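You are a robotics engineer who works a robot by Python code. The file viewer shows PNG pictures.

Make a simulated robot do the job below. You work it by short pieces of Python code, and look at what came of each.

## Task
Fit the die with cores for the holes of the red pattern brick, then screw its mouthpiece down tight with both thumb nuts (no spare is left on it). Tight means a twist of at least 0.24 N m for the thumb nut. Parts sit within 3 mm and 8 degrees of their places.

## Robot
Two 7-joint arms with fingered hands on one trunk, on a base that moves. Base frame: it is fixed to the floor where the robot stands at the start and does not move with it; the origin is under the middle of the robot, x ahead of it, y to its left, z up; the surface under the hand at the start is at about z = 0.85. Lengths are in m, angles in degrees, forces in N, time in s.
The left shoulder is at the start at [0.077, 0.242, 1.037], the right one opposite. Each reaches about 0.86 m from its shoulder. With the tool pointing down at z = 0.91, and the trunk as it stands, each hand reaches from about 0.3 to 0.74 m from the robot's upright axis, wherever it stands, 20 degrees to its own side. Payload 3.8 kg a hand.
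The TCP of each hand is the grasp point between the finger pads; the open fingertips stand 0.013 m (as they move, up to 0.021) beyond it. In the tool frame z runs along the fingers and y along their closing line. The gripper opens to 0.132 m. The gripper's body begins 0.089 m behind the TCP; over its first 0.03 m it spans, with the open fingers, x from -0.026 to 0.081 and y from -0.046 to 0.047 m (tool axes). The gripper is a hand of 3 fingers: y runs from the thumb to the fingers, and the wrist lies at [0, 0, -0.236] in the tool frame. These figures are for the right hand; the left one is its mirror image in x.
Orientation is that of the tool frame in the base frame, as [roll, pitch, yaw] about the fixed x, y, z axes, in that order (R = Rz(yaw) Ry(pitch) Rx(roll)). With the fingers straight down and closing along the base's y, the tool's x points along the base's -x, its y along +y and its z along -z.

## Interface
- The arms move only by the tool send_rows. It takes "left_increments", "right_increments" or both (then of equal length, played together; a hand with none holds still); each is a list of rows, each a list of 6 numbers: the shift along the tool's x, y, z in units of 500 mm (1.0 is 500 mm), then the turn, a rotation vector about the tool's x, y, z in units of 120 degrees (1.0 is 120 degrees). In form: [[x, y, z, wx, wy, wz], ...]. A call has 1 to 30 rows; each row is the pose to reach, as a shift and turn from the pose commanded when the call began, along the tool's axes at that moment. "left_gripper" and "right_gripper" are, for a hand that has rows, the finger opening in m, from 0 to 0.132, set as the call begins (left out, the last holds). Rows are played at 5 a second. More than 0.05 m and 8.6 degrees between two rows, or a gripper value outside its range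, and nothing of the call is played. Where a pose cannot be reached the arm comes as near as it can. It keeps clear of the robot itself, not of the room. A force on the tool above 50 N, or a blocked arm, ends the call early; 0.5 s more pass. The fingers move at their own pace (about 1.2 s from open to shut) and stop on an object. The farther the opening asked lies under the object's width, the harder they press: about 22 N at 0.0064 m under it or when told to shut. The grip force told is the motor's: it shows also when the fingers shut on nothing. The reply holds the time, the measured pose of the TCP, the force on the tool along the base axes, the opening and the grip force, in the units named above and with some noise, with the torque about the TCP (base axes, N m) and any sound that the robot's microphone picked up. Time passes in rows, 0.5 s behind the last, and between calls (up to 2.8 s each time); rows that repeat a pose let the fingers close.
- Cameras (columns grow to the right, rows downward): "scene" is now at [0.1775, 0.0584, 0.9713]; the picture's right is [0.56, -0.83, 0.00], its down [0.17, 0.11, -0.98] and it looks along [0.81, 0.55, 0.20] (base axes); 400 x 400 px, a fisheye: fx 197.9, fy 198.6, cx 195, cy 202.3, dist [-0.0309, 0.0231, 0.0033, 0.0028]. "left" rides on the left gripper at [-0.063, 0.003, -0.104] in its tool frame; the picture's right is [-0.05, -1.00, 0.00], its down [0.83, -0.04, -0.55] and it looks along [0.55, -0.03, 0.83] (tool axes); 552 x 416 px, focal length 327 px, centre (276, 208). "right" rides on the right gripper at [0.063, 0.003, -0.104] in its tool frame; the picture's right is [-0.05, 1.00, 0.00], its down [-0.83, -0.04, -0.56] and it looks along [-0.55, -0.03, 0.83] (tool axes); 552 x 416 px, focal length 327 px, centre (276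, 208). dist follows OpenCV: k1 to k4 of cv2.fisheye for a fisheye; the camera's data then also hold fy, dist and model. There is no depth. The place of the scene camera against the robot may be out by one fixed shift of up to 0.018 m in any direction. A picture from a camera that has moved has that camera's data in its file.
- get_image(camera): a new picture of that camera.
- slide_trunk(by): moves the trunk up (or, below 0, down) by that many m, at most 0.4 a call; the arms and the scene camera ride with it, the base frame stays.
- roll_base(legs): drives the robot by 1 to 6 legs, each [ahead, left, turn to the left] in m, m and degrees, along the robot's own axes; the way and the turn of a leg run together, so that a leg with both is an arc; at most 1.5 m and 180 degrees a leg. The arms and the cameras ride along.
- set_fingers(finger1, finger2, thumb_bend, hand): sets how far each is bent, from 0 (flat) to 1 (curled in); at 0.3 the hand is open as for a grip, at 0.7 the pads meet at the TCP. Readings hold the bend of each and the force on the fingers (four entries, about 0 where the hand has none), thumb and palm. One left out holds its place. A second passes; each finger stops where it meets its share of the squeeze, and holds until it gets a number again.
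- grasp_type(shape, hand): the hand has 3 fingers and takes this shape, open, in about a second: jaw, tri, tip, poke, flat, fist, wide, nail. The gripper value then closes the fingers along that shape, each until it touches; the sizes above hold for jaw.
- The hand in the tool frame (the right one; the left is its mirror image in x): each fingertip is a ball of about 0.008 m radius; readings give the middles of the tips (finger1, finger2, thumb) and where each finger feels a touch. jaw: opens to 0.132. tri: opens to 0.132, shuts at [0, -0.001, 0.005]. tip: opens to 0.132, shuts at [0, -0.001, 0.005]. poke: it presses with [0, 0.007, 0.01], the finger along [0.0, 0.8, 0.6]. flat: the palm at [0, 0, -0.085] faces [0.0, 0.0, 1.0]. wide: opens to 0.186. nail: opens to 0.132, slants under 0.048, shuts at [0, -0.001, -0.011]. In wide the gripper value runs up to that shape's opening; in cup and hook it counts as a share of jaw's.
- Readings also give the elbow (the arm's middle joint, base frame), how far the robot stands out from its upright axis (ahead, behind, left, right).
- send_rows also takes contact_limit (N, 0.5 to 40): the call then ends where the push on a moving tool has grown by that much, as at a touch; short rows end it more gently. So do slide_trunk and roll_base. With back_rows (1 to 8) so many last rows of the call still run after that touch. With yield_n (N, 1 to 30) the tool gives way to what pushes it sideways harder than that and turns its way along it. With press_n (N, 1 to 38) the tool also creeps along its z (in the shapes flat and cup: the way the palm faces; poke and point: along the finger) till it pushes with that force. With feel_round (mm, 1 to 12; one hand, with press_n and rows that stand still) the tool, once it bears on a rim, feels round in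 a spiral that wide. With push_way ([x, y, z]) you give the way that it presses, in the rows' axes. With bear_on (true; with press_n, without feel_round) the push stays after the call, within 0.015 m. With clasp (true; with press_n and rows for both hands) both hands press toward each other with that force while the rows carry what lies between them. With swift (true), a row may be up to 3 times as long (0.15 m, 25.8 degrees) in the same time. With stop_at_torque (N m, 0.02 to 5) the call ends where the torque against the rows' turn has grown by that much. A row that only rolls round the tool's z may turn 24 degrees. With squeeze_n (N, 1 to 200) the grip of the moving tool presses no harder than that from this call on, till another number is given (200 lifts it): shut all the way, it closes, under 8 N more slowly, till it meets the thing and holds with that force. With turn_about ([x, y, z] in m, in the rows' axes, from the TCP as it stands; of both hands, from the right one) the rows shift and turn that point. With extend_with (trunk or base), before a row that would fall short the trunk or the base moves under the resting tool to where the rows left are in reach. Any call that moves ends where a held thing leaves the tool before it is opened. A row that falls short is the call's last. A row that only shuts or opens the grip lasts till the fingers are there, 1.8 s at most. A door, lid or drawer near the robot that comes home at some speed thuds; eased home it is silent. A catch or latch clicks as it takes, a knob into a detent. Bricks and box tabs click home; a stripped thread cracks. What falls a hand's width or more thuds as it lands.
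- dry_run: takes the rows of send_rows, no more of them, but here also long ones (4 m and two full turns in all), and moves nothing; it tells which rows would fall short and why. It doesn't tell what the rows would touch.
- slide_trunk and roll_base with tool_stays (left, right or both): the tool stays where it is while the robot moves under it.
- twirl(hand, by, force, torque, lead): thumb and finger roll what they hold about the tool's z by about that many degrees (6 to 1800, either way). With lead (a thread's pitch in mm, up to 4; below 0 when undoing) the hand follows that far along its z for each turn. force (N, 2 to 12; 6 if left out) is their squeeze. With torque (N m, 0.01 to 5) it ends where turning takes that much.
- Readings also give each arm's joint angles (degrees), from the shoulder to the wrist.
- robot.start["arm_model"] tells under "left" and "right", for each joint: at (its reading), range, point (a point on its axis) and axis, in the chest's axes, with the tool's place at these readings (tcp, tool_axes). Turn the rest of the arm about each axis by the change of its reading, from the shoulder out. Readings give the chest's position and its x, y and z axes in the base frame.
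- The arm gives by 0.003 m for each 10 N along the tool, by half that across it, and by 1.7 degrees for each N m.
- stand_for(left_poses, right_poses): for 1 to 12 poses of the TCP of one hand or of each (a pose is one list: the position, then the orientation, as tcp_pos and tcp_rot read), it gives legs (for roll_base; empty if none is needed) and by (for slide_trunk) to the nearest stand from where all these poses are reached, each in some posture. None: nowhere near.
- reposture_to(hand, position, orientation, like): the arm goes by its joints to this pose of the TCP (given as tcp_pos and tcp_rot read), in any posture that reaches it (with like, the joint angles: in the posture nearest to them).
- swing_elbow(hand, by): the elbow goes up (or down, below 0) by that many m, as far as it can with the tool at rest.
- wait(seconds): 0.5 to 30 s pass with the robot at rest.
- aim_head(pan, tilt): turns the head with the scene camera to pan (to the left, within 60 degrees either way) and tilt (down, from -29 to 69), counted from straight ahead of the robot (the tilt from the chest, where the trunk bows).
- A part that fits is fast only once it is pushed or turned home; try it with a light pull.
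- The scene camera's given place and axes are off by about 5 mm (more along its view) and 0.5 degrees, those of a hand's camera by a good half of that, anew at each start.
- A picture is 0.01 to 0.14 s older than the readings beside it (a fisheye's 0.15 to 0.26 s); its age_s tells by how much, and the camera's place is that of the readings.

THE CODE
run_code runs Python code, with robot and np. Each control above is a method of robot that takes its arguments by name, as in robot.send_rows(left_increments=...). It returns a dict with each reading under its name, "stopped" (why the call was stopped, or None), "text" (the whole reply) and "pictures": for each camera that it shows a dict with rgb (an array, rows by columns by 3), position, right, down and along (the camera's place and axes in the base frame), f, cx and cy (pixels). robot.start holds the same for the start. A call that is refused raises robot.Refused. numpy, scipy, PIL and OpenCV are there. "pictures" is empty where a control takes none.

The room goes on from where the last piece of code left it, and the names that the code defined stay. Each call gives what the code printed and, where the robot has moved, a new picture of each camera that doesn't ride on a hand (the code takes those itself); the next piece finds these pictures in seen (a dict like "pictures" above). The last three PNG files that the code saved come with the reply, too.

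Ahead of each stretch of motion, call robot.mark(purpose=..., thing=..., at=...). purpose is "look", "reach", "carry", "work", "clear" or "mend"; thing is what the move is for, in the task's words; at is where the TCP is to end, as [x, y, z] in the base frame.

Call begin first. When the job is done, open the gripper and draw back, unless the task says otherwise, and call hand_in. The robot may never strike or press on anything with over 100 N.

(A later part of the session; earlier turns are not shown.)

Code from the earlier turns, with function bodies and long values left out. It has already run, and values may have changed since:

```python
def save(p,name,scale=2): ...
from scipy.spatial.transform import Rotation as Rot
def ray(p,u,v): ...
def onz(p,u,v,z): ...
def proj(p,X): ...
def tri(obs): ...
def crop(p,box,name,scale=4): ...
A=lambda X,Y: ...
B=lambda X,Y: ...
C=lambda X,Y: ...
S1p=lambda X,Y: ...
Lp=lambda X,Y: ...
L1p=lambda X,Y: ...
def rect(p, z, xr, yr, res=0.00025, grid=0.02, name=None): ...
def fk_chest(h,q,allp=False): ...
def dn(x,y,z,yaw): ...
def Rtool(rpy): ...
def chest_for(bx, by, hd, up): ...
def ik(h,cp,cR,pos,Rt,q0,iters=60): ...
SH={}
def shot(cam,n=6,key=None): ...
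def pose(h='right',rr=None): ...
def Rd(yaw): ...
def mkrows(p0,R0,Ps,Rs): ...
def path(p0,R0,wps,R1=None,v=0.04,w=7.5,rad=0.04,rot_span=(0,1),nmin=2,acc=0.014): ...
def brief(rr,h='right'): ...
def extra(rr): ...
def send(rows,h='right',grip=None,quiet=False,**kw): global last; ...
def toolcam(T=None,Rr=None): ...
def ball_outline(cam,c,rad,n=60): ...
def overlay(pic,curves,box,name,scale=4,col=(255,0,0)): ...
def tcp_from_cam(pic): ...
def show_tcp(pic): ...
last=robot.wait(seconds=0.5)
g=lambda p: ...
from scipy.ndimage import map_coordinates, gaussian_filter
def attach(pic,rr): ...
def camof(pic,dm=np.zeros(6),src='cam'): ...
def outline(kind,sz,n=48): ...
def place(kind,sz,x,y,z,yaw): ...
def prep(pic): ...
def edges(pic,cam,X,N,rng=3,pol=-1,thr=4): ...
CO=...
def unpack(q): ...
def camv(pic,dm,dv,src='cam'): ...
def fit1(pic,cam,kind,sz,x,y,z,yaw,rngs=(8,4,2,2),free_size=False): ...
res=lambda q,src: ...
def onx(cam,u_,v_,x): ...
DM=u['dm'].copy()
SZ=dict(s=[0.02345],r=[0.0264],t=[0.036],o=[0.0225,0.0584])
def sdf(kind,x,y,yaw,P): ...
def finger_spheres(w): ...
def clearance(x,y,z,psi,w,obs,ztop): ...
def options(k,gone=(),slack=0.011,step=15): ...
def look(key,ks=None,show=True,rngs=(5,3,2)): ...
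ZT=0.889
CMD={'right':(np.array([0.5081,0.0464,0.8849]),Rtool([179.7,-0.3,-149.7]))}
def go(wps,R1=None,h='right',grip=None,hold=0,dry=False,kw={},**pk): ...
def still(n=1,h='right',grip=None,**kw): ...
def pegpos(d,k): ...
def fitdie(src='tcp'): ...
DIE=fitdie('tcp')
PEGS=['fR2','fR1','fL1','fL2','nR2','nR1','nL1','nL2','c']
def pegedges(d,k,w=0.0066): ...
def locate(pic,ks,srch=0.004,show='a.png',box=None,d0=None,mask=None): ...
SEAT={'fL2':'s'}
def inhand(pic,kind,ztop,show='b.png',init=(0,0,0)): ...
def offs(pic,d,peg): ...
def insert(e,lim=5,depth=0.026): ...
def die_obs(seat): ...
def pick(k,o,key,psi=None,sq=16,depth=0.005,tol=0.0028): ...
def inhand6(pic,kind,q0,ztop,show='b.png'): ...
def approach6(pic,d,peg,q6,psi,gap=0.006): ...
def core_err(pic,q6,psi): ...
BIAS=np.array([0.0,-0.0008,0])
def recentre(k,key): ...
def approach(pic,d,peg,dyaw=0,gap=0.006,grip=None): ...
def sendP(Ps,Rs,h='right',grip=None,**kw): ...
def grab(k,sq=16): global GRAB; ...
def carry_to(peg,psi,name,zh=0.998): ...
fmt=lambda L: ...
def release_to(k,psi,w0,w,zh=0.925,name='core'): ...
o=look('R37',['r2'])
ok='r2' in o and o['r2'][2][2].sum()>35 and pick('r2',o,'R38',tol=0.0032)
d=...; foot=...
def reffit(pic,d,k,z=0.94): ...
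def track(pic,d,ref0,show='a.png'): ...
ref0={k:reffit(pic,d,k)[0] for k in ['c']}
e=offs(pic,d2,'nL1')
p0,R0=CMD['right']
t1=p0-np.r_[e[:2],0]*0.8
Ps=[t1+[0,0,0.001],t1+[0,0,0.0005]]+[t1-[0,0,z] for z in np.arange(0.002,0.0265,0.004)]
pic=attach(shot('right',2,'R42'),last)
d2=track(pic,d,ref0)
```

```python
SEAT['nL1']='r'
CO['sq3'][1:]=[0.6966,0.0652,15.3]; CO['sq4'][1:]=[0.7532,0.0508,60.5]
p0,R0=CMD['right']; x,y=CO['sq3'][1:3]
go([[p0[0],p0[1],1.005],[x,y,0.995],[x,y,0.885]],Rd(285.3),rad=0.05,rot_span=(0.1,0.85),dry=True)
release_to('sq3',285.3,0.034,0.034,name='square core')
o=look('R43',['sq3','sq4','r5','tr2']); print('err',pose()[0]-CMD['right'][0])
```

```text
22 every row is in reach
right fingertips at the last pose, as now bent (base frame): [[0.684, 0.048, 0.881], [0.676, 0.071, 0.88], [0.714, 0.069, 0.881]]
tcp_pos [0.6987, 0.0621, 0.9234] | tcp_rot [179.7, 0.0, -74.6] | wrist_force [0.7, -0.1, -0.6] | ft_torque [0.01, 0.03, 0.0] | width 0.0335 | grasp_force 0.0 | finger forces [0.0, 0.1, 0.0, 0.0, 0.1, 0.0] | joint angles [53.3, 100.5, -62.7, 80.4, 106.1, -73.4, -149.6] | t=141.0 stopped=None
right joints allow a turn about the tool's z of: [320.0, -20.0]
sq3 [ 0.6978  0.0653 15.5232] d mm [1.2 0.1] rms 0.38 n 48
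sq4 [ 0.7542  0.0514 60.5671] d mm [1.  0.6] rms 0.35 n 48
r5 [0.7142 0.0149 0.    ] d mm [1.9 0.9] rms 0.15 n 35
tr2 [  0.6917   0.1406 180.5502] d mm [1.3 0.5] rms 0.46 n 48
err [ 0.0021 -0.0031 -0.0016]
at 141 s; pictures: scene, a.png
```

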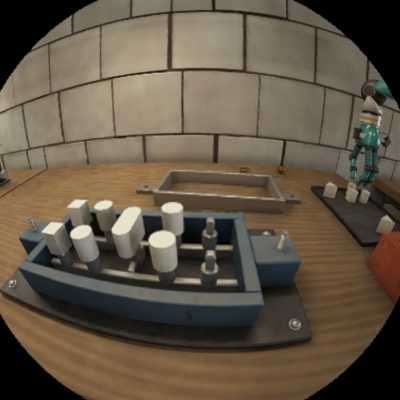

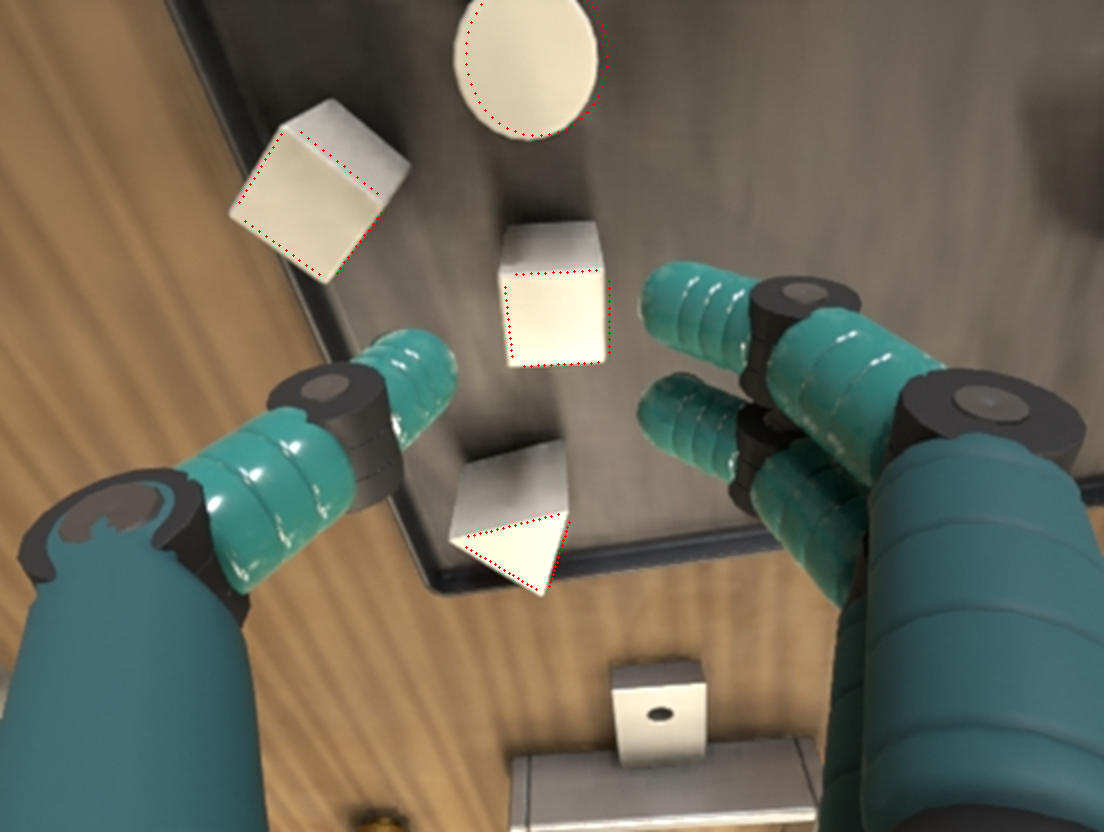

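```python
def pick(k,o,key,psi=None,sq=16,depth=0.005,tol=(0.0028,0.003)):
    x,y,yaw=o[k][0][:3]; p,Rm=pose(); p0,R0=CMD['right']
    want=np.array([x,y,ZT-depth])-Rm@BIAS
    cur=Rot.from_matrix(Rm).as_euler('xyz',degrees=True)[2]
    if CO[k][0]!='r': psi=cur+((yaw-cur+45)%90-45)
    elif psi is None: psi=cur
    Rt=Rd(psi); Rcmd=R0@Rot.from_rotvec(0.5*Rot.from_matrix(Rm.T@Rt).as_rotvec()).as_matrix()
    t=want-0.6*(p-p0)
    go([np.r_[t[:2],p0[2]-0.012],t],Rcmd,v=0.015,rad=0.01,rot_span=(0,0.5),kw=dict(contact_limit=5))
    if last['stopped']: look(key,[k]); return False
    CO[k][1:3]=[x,y]
    o2=look(key,[k],rngs=(6,3,2),show=False); p,Rm=pose()
    if k not in o2 or o2[k][2][2].sum()<20: print('not found'); look(key); return False
    rel=Rm.T@(np.r_[o2[k][0][:2],ZT]-p); print('rel',rel*1000); dv=np.abs(rel[:2]-BIAS[:2])
    if dv.max()>0.006: look(key); return False
    if (dv>tol).any() and not recentre(k,key+'b'): look(key); return False
    return grab(k,sq)
ok=pick('sq3',o,'R44',tol=(0.0015,0.003),sq=13); print(ok)
if ok:
    carry_to('fR2',293.45,'square core',zh=1.002); print(last['right_fingertips'],last.get('right_touch'))
    pic=attach(shot('right',3,'R45'),last)
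    d=locate(pic,['nR2','fR2'],show='c.png'); ztop=GRAB['p'][2]-ZT; foot,q=inhand(pic,'s',ztop,show=None)
    foot,q6=inhand6(pic,'s',[q[0],q[1],ztop,0,0,np.radians(q[4])],ztop); print('foot-peg',offs(pic,d,'fR2')*1000)
```

```text
tcp_pos [0.6965, 0.065, 0.8847] | tcp_rot [179.8, 0.0, -74.6] | wrist_force [0.1, 0.2, -0.3] | ft_torque [0.01, 0.01, 0.0] | width 0.0335 | grasp_force 0.0 | finger forces [0.0, 0.0, 0.0, 0.0, 0.0, 0.0] | joint angles [54.1, 98.7, -68.1, 80.5, 106.1, -67.8, -149.1] | t=143.1 stopped=None
right joints allow a turn about the tool's z of: [320.0, -20.0]
sq3 [ 0.6973  0.0655 15.3947] d mm [-0.5  0.3] rms 0.51 n 48
rel [-0.2963 -0.8944 -4.3031]
tcp_pos [0.6969, 0.0651, 0.8844] | tcp_rot [179.7, 0.0, -74.6] | wrist_force [1.0, -0.3, 0.3] | ft_torque [-0.02, 0.04, 0.0] | width 0.0222 | grasp_force 13.2 | finger forces [6.0, 4.8, 0.0, 0.0, 10.8, 0.0] | joint angles [54.2, 98.6, -68.1, 80.3, 106.0, -67.8, -149.2] | t=144.3 stopped=None
right joints allow a turn about the tool's z of: [320.0, -20.0]
[[0.0114, 0.0191, 0.0053], [-0.0124, 0.0184, 0.0055], [0.0004, -0.0169, 0.0032]] [[0.0112, 0.0132, 0.0041], [-0.0115, 0.0132, 0.0045], [-0.0002, -0.01, 0.0033]]
True
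tcp_pos [0.3337, 0.3659, 1.0029] | tcp_rot [179.6, -0.1, -66.8] | wrist_force [-0.3, -0.6, -0.4] | ft_torque [0.0, -0.01, 0.06] | width 0.0216 | grasp_force 12.7 | finger forces [6.1, 4.9, 0.0, 0.0, 11.1, 0.0] | joint angles [87.4, 58.6, -62.7, 116.0, 95.9, -95.0, -74.3] | t=148.5 stopped=None
right joints allow a turn about the tool's z of: [250.0, -90.0]
[[0.0121, 0.0168, 0.0054], [-0.0124, 0.0184, 0.0055], [0.0004, -0.0169, 0.0032]] [[0.0111, 0.0133, 0.0054], [-0.012, 0.0125, 0.0037], [-0.0004, -0.0105, 0.0041]]
die [ 0.2655  0.4392 23.5656  0.9254] w 0.0071 rms 0.46 n 40/48
top [-1.0098 -0.0982] foot [-0.7547 -1.202 ] yaw -1.6 rms 0.64 n 47 10
top [ 0.1625  0.0382 -6.5834] rot [ 1.7899 -0.3004 -0.8723] foot [-0.0293 -1.0536 28.399 ] rms 0.64 n 66
foot-peg [ 1.9853  2.4771 49.0863]
at 149 s; pictures: scene, c.png, b.png
```

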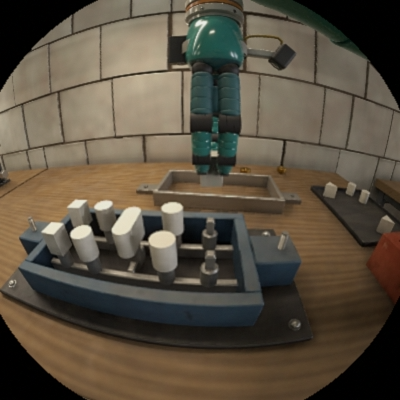

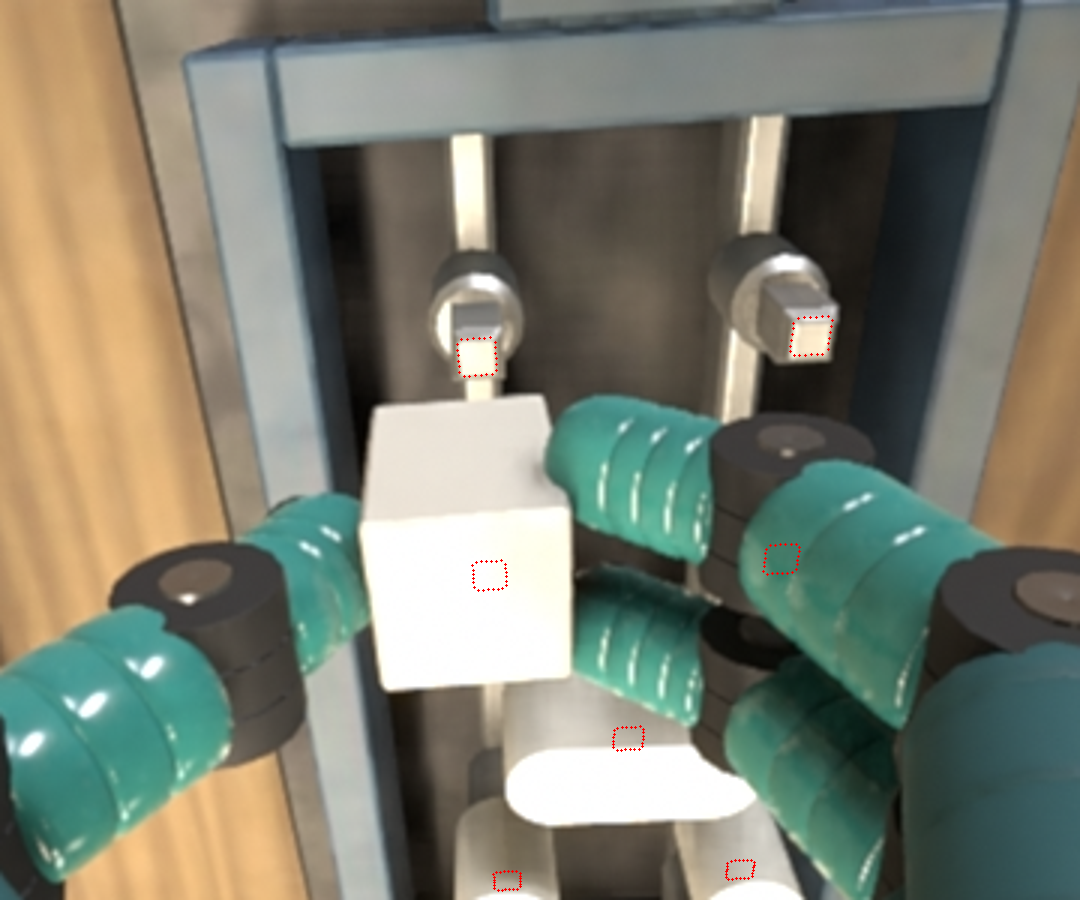

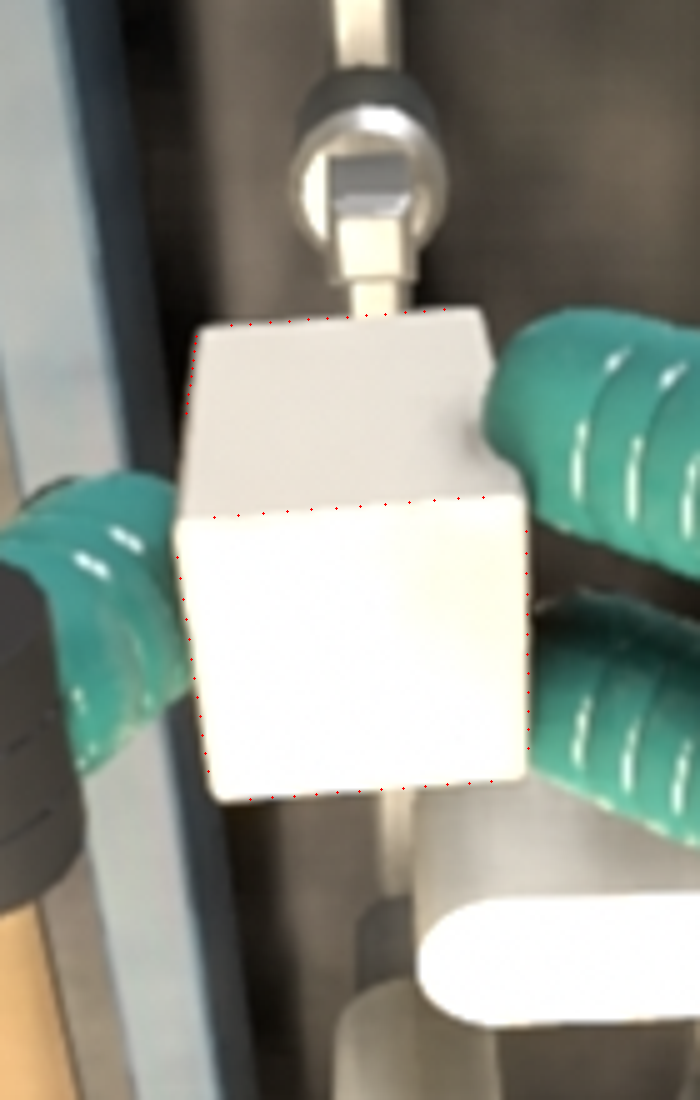

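```python
foot=np.array([-0.0005,-0.0011,0.030])
approach(pic,d,'fR2',dyaw=-0.9)
pic=attach(shot('right',2,'R46'),last); d=locate(pic,['nR2']); e=offs(pic,d,'fR2'); print('foot-peg',e*1000)
if np.hypot(*e[:2])<0.004:
    robot.mark(purpose="work",thing="square core (onto its peg)",at=[float(x) for x in pegpos(DIE,'fR2')+[0,0,0.01]])
    insert(e*[0.7,0.7,1],lim=4.5); print('rise',pose()[0][2]-GRAB['p'][2])
    pic=attach(shot('right',2,'R47'),last); save(pic,'c.png')
```

```text
tcp_pos [0.3331, 0.3605, 0.9614] | tcp_rot [179.5, -0.1, -67.3] | wrist_force [0.1, 0.7, -1.5] | ft_torque [-0.02, 0.03, 0.02] | width 0.0204 | grasp_force 12.7 | finger forces [5.6, 5.4, 0.0, 0.0, 11.1, 0.0] | joint angles [83.2, 58.0, -65.0, 117.7, 90.9, -91.8, -73.2] | t=149.7 stopped=None
right joints allow a turn about the tool's z of: [240.0, -90.0]
die [ 0.2675  0.4364 23.4481  0.925 ] w 0.0074 rms 0.34 n 16/24
foot-peg [-0.5344  0.5831  6.3942]
tcp_pos [0.3327, 0.3617, 0.934] | tcp_rot [179.5, 0.0, -67.3] | wrist_force [-0.2, 2.5, -0.6] | ft_torque [0.06, -0.03, 0.01] | width 0.0207 | grasp_force 10.7 | finger forces [5.0, 4.9, 0.0, 0.0, 11.0, 0.0] | joint angles [80.6, 57.1, -66.5, 117.5, 87.4, -89.9, -73.3] | t=152.1 stopped=stopped in row 9 (right hand): the force on the tool changed by as much as was asked; the commanded pose now lies on the row's line, as far along as the tool got
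right joints allow a turn about the tool's z of: [240.0, -100.0] stopped in row 9 (right hand): the force on the tool changed by as much as was asked; the commanded pose now lies on the row's line, as far along as the tool got
rise 0.04960000000000009
at 152 s; pictures: scene, a.png, c.png
```

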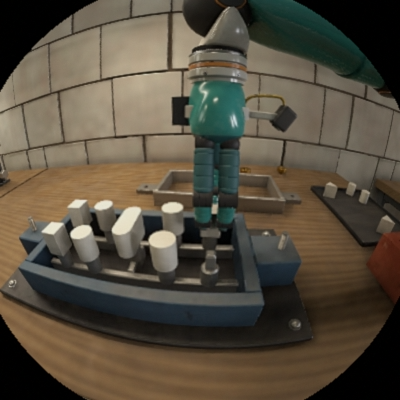

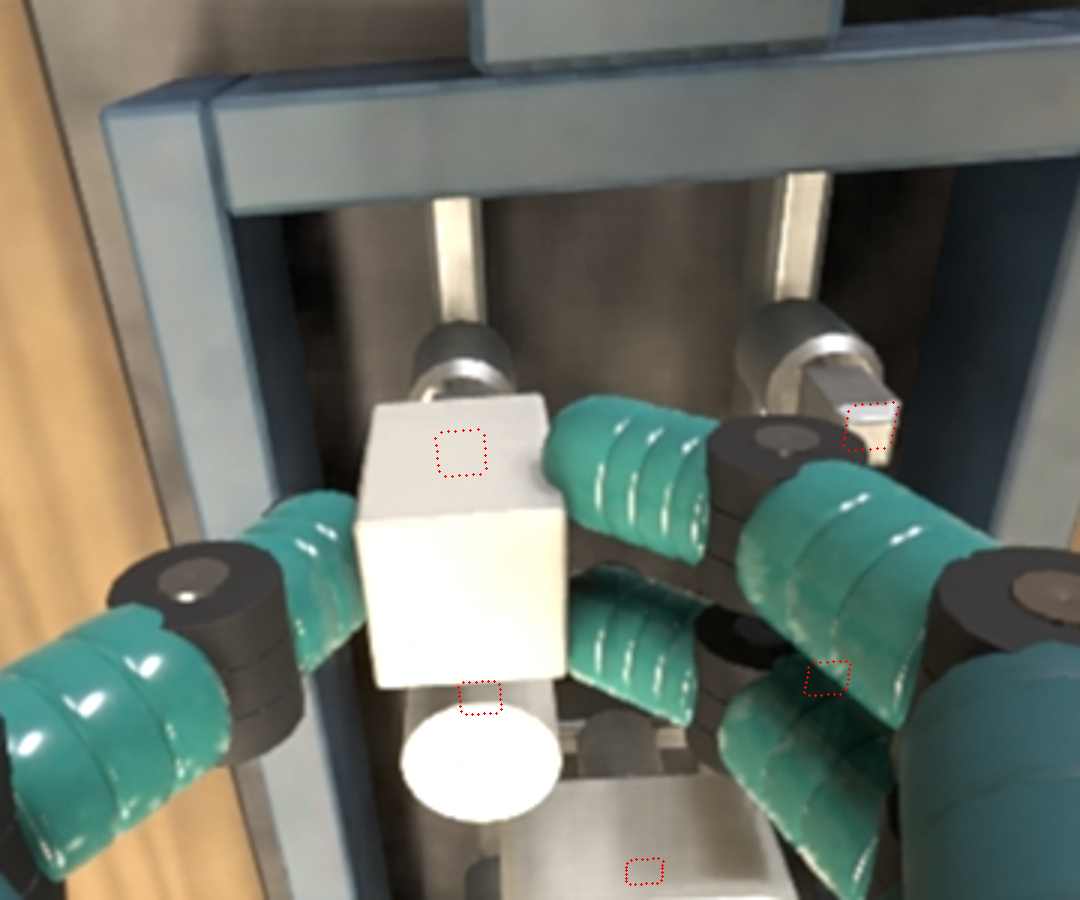

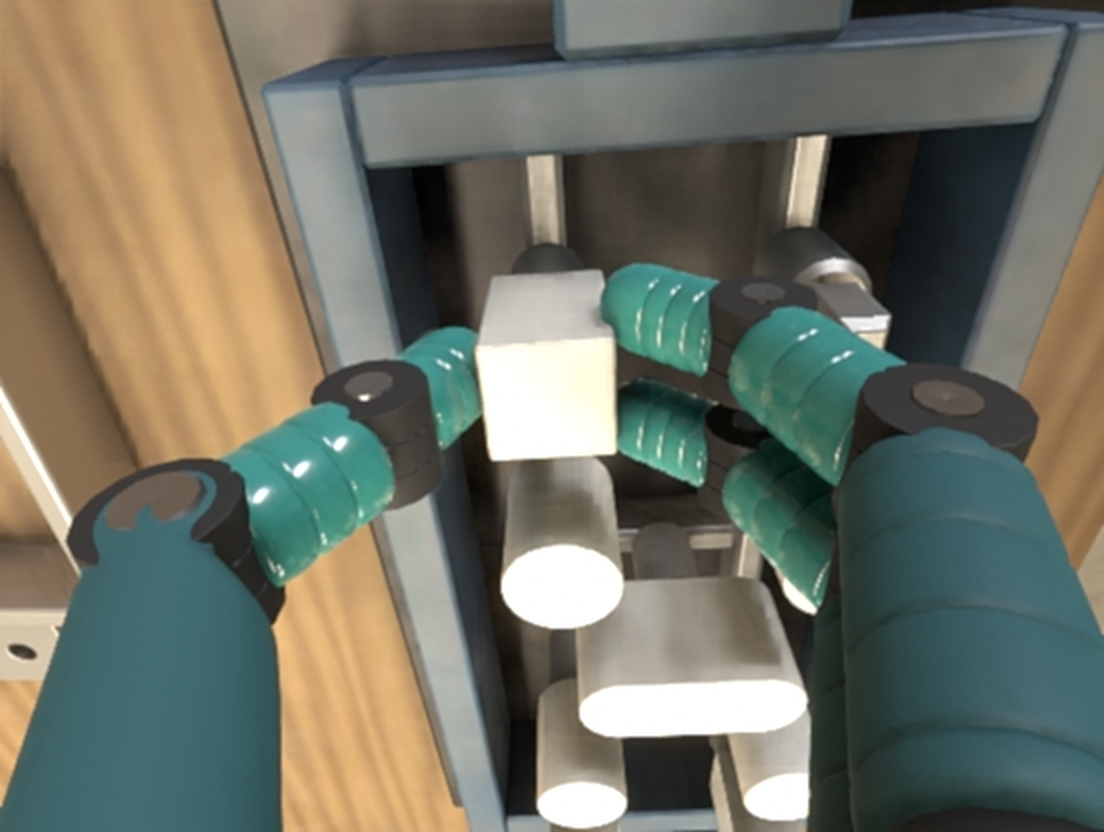

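```python
SEAT['fR2']='s'
release_to('sq4',240.5,0.034,0.038,name='square core')
o=look('R48',['sq4','r5']); print('err',pose()[0]-CMD['right'][0])
ok='sq4' in o and o['sq4'][2][2].sum()>35 and pick('sq4',o,'R49',tol=(0.0015,0.003),sq=13); print(ok)
if ok:
    carry_to('nR2',293.45,'square core',zh=1.002); print(last['right_fingertips'],last.get('right_touch'))
    pic=attach(shot('right',3,'R50'),last)
    d=locate(pic,['nR2'],show='c.png'); ztop=GRAB['p'][2]-ZT; f1,q=inhand(pic,'s',ztop,show=None)
    f2,q6=inhand6(pic,'s',[q[0],q[1],ztop,0,0,np.radians(q[4])],ztop); foot=(f1+f2)/2; print('foot-peg',offs(pic,d,'nR2')*1000)
```

```text
tcp_pos [0.7553, 0.0491, 0.9258] | tcp_rot [179.9, 0.0, -119.6] | wrist_force [0.9, 0.2, 0.0] | ft_torque [-0.02, 0.0, -0.05] | width 0.0374 | grasp_force 0.1 | finger forces [0.0, 0.1, 0.1, 0.0, 0.0, 0.0] | joint angles [58.7, 92.6, -64.7, 60.3, 105.3, -78.7, -116.5] | t=157.4 stopped=None
right joints allow a turn about the tool's z of: [290.0, -50.0]
sq4 [ 0.7532  0.0506 60.6731] d mm [-0.  -0.2] rms 0.39 n 48
r5 [ 0.7131  0.0139 -0.    ] d mm [ 0.8 -0.1] rms 0.29 n 30
err [ 0.0021 -0.0017  0.0008]
tcp_pos [0.7515, 0.0495, 0.884] | tcp_rot [179.9, 0.0, -119.6] | wrist_force [0.2, 0.2, 0.3] | ft_torque [-0.01, 0.0, -0.02] | width 0.0374 | grasp_force 0.1 | finger forces [0.1, 0.1, 0.0, 0.1, 0.0, 0.1] | joint angles [54.5, 90.4, -65.0, 60.3, 105.7, -73.7, -116.2] | t=159.5 stopped=None
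right joints allow a turn about the tool's z of: [290.0, -50.0]
sq4 [ 0.7527  0.0516 60.7879] d mm [-0.5  1. ] rms 0.39 n 48
rel [-2.3859 -0.0252 -5.0001]
sq4 [ 0.7527  0.0516 60.7867] d mm [-0.5  1. ] rms 0.39 n 48
tcp_pos [0.7525, 0.0519, 0.8837] | tcp_rot [179.9, -0.1, -119.6] | wrist_force [-0.6, -1.6, 0.2] | ft_torque [0.01, -0.02, 0.01] | width 0.0374 | grasp_force 0.1 | finger forces [0.1, 0.1, 0.0, 0.1, 0.1, 0.0] | joint angles [54.8, 89.9, -65.0, 59.8, 105.4, -74.0, -116.2] | t=159.9 stopped=None
right joints allow a turn about the tool's z of: [290.0, -50.0]
sq4 [ 0.7528  0.0515 60.8047] d mm [-0.4  0.9] rms 0.37 n 48
rel [ 0.2705 -0.436  -5.3003]
tcp_pos [0.7525, 0.052, 0.8837] | tcp_rot [179.9, 0.0, -119.6] | wrist_force [-0.1, -0.1, 0.4] | ft_torque [-0.03, -0.01, -0.02] | width 0.0222 | grasp_force 13.1 | finger forces [4.5, 5.8, 0.0, 0.1, 10.3, 0.0] | joint angles [54.8, 89.9, -65.0, 59.8, 105.4, -73.9, -116.2] | t=161.2 stopped=None
right joints allow a turn about the tool's z of: [290.0, -50.0]
[[0.0124, 0.018, 0.0048], [-0.0117, 0.0166, 0.0053], [0.0001, -0.0179, 0.0031]] [[0.0113, 0.0121, 0.004], [-0.0106, 0.0121, 0.0056], [0.0004, -0.012, 0.0042]]
True
tcp_pos [0.2778, 0.3345, 1.002] | tcp_rot [179.5, 0.0, -66.7] | wrist_force [-0.3, 0.4, 0.0] | ft_torque [0.01, 0.0, 0.02] | width 0.0219 | grasp_force 13.0 | finger forces [4.6, 5.9, 0.1, 0.0, 10.5, 0.0] | joint angles [87.8, 55.9, -61.9, 126.4, 97.0, -94.9, -61.2] | t=165.7 stopped=None
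right joints allow a turn about the tool's z of: [230.0, -110.0]
[[0.0124, 0.018, 0.0048], [-0.0117, 0.0166, 0.0053], [0.0001, -0.0179, 0.0031]] [[0.0101, 0.0131, 0.0044], [-0.0116, 0.0119, 0.0058], [-0.0004, -0.0121, 0.0044]]
die [ 0.2674  0.4378 23.4525  0.925 ] w 0.0067 rms 0.49 n 24/24
top [-0.4162 -0.8841] foot [-0.5214 -1.7821] yaw 2.3 rms 0.65 n 46 12
top [ 0.5175 -0.7756 -7.0549] rot [ 1.3195 -0.7765  2.6458] foot [ 0.0621 -1.5922 27.9326] rms 0.59 n 68
foot-peg [ 2.0742 -2.0667 48.1733]
at 166 s; pictures: scene, a.png, c.png, b.png
```

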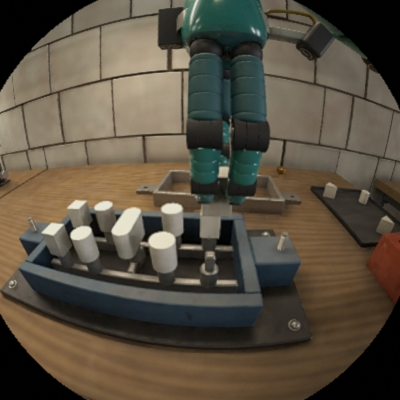

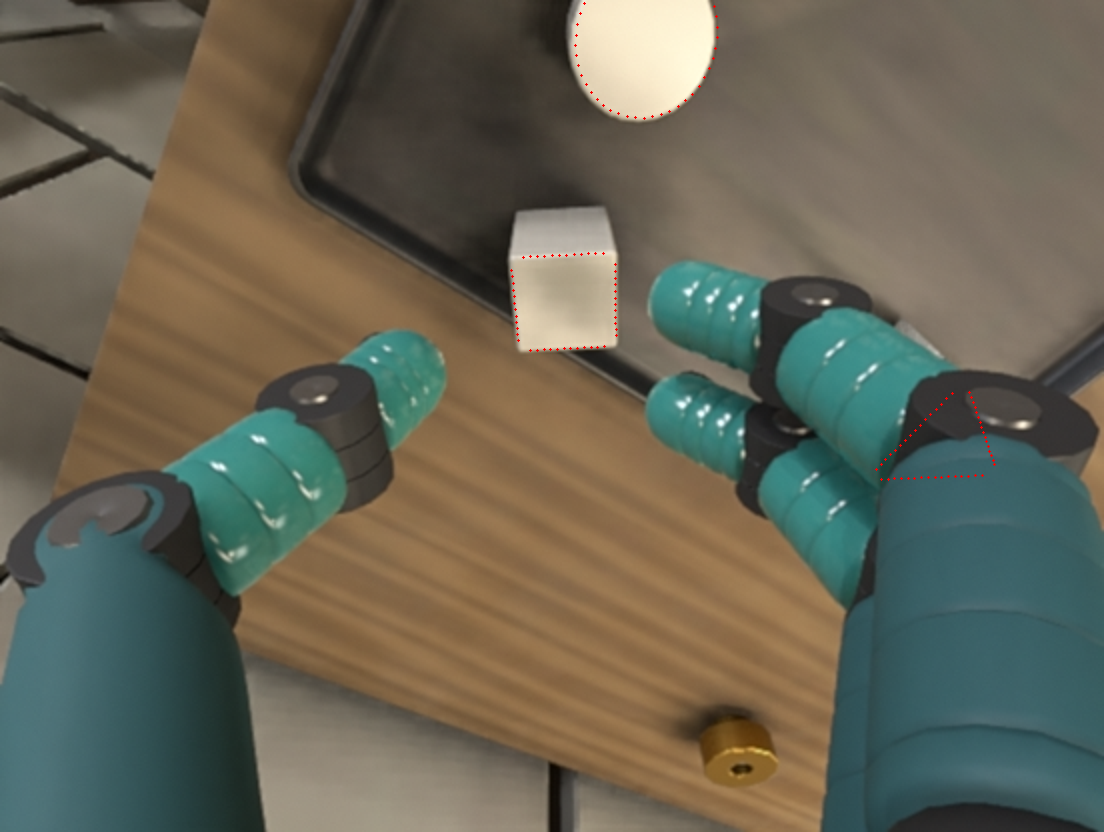

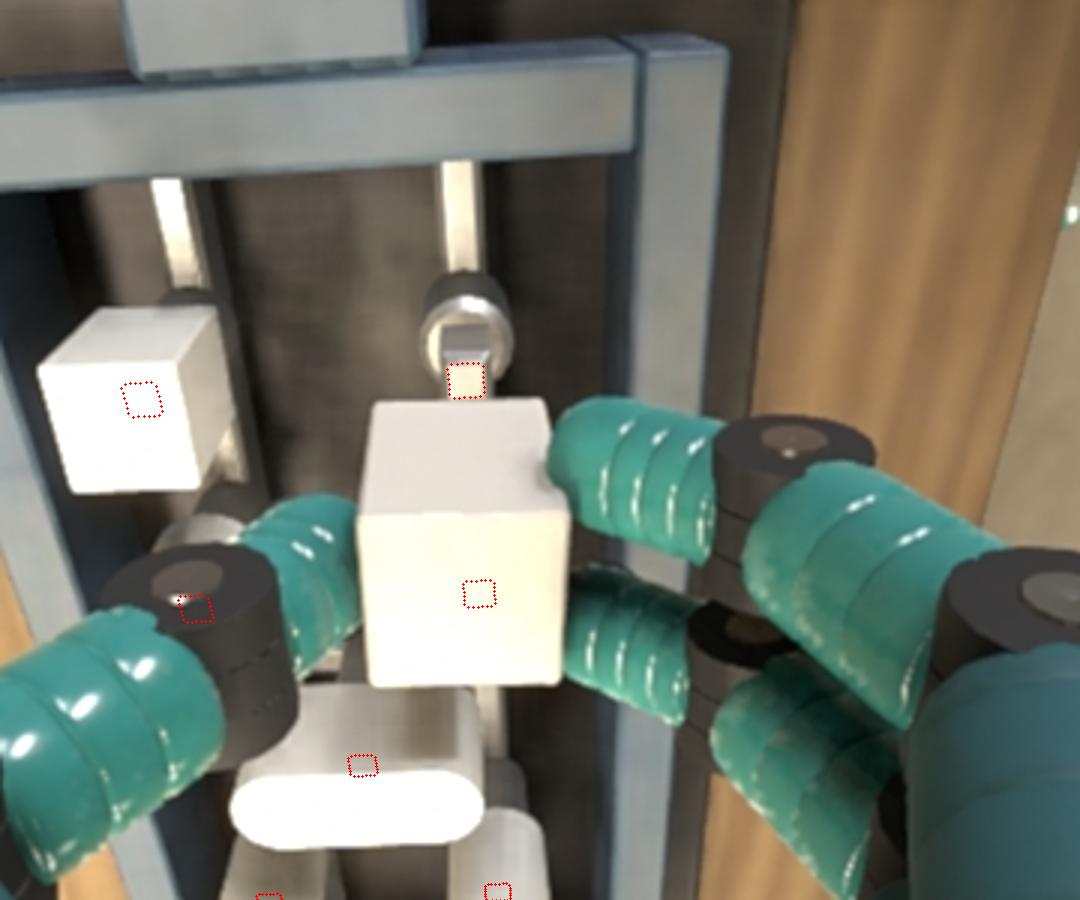

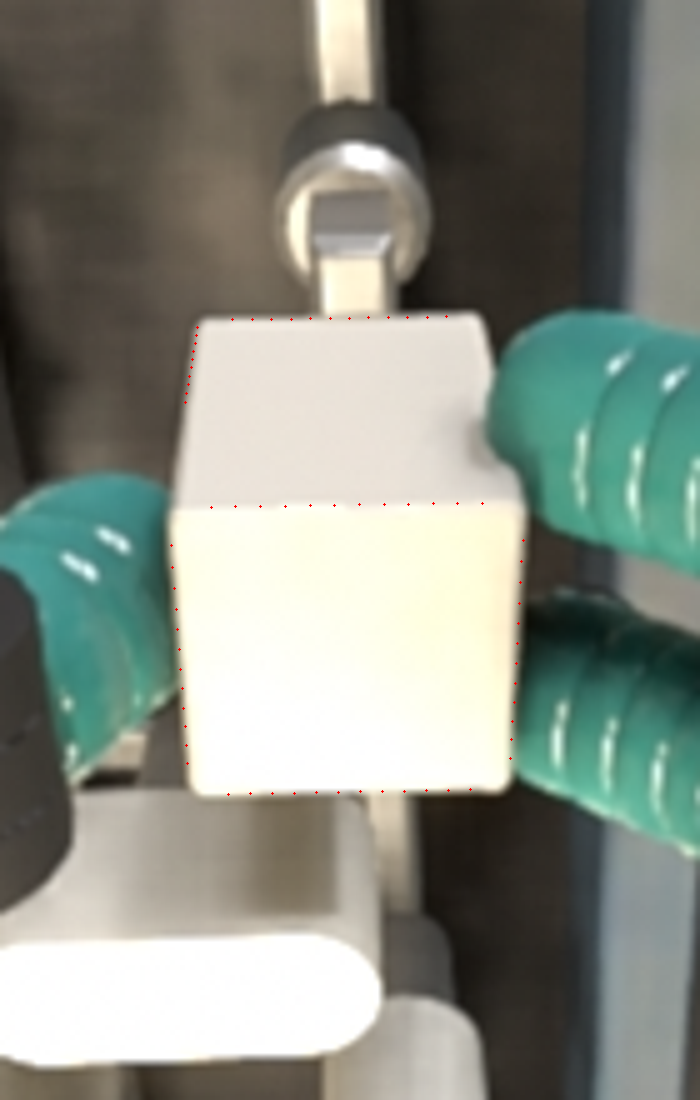

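```python
ref0={k:reffit(pic,d,k)[0] for k in ['fR2']}
approach(pic,d,'nR2',dyaw=2.5)
pic=attach(shot('right',2,'R51'),last); d2=track(pic,d,ref0); e=offs(pic,d2,'nR2'); print('foot-peg',e*1000)
if np.hypot(*e[:2])<0.004:
    robot.mark(purpose="work",thing="square core (onto its peg)",at=[float(x) for x in pegpos(DIE,'nR2')+[0,0,0.01]])
    insert(e*[0.7,0.7,1],lim=4.5); print('rise',pose()[0][2]-GRAB['p'][2])
    pic=attach(shot('right',2,'R52'),last); save(pic,'c.png')
```

```text
ref fR2 [-0.2123 -0.4036] yaw 22.1 rms 0.49 n 48
tcp_pos [0.276, 0.3367, 0.9595] | tcp_rot [179.8, 0.1, -64.0] | wrist_force [-0.5, 0.8, 0.6] | ft_torque [0.02, 0.02, -0.01] | width 0.0212 | grasp_force 12.7 | finger forces [4.3, 6.3, 0.0, 0.0, 10.7, 0.0] | joint angles [83.6, 54.3, -65.3, 127.0, 90.1, -92.5, -63.7] | t=166.9 stopped=None
right joints allow a turn about the tool's z of: [230.0, -100.0]
 ref fR2 [-1.3983  0.9444] yaw 22.4 rms 0.37 n 46
foot-peg [ 1.5697 -1.0756  5.6826]
tcp_pos [0.2739, 0.3377, 0.9342] | tcp_rot [179.8, 0.0, -64.0] | wrist_force [1.5, -2.7, 1.1] | ft_torque [-0.02, -0.02, 0.0] | width 0.0212 | grasp_force 12.1 | finger forces [5.2, 6.5, 0.1, 0.0, 11.4, 0.0] | joint angles [81.2, 52.8, -67.5, 126.4, 86.1, -91.0, -63.7] | t=169.4 stopped=stopped in row 9 (right hand): the force on the tool changed by as much as was asked; the commanded pose now lies on the row's line, as far along as the tool got
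right joints allow a turn about the tool's z of: [240.0, -100.0] stopped in row 9 (right hand): the force on the tool changed by as much as was asked; the commanded pose now lies on the row's line, as far along as the tool got
rise 0.05049999999999999
at 169 s; pictures: scene, a.png, c.png
```

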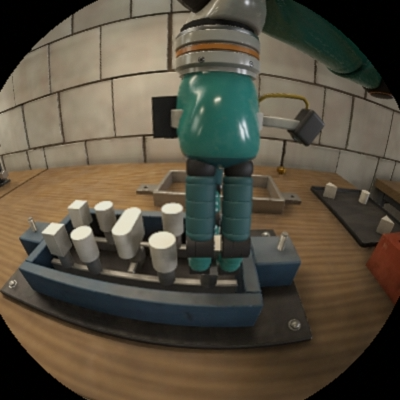

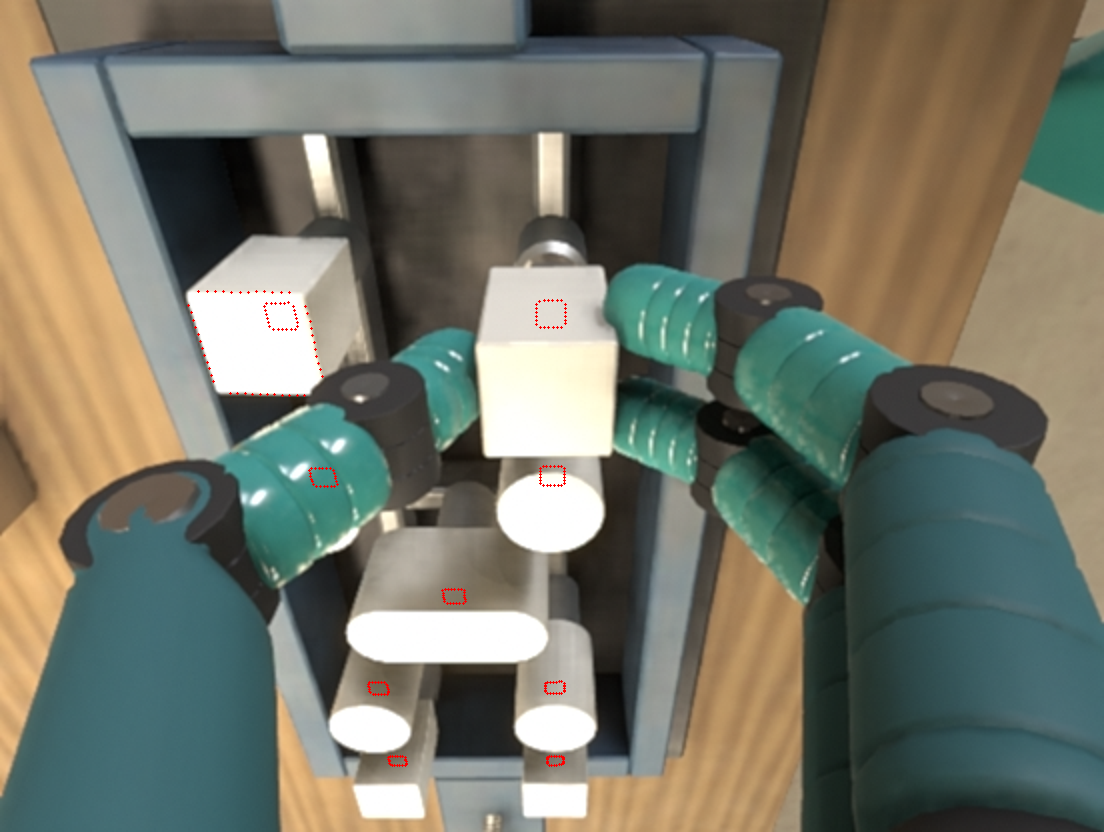

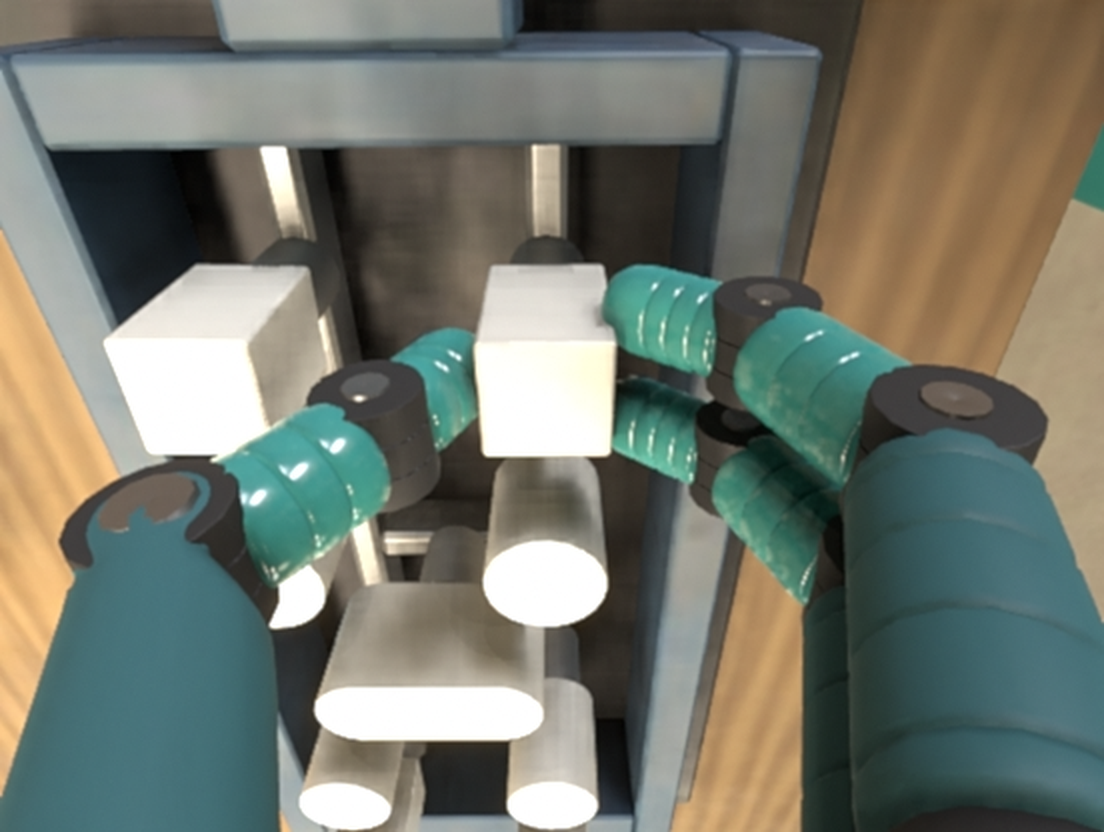

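```python
SEAT['nR2']='s'
crop(SH['R2'],(0,45,260,245),'a.png',5)
crop(SH['R43'],(160,315,440,416),'b.png',5)
crop(SH['R29'],(120,255,400,416),'c.png',5)
```

```text
at 169 s; pictures: a.png, b.png, c.png
```

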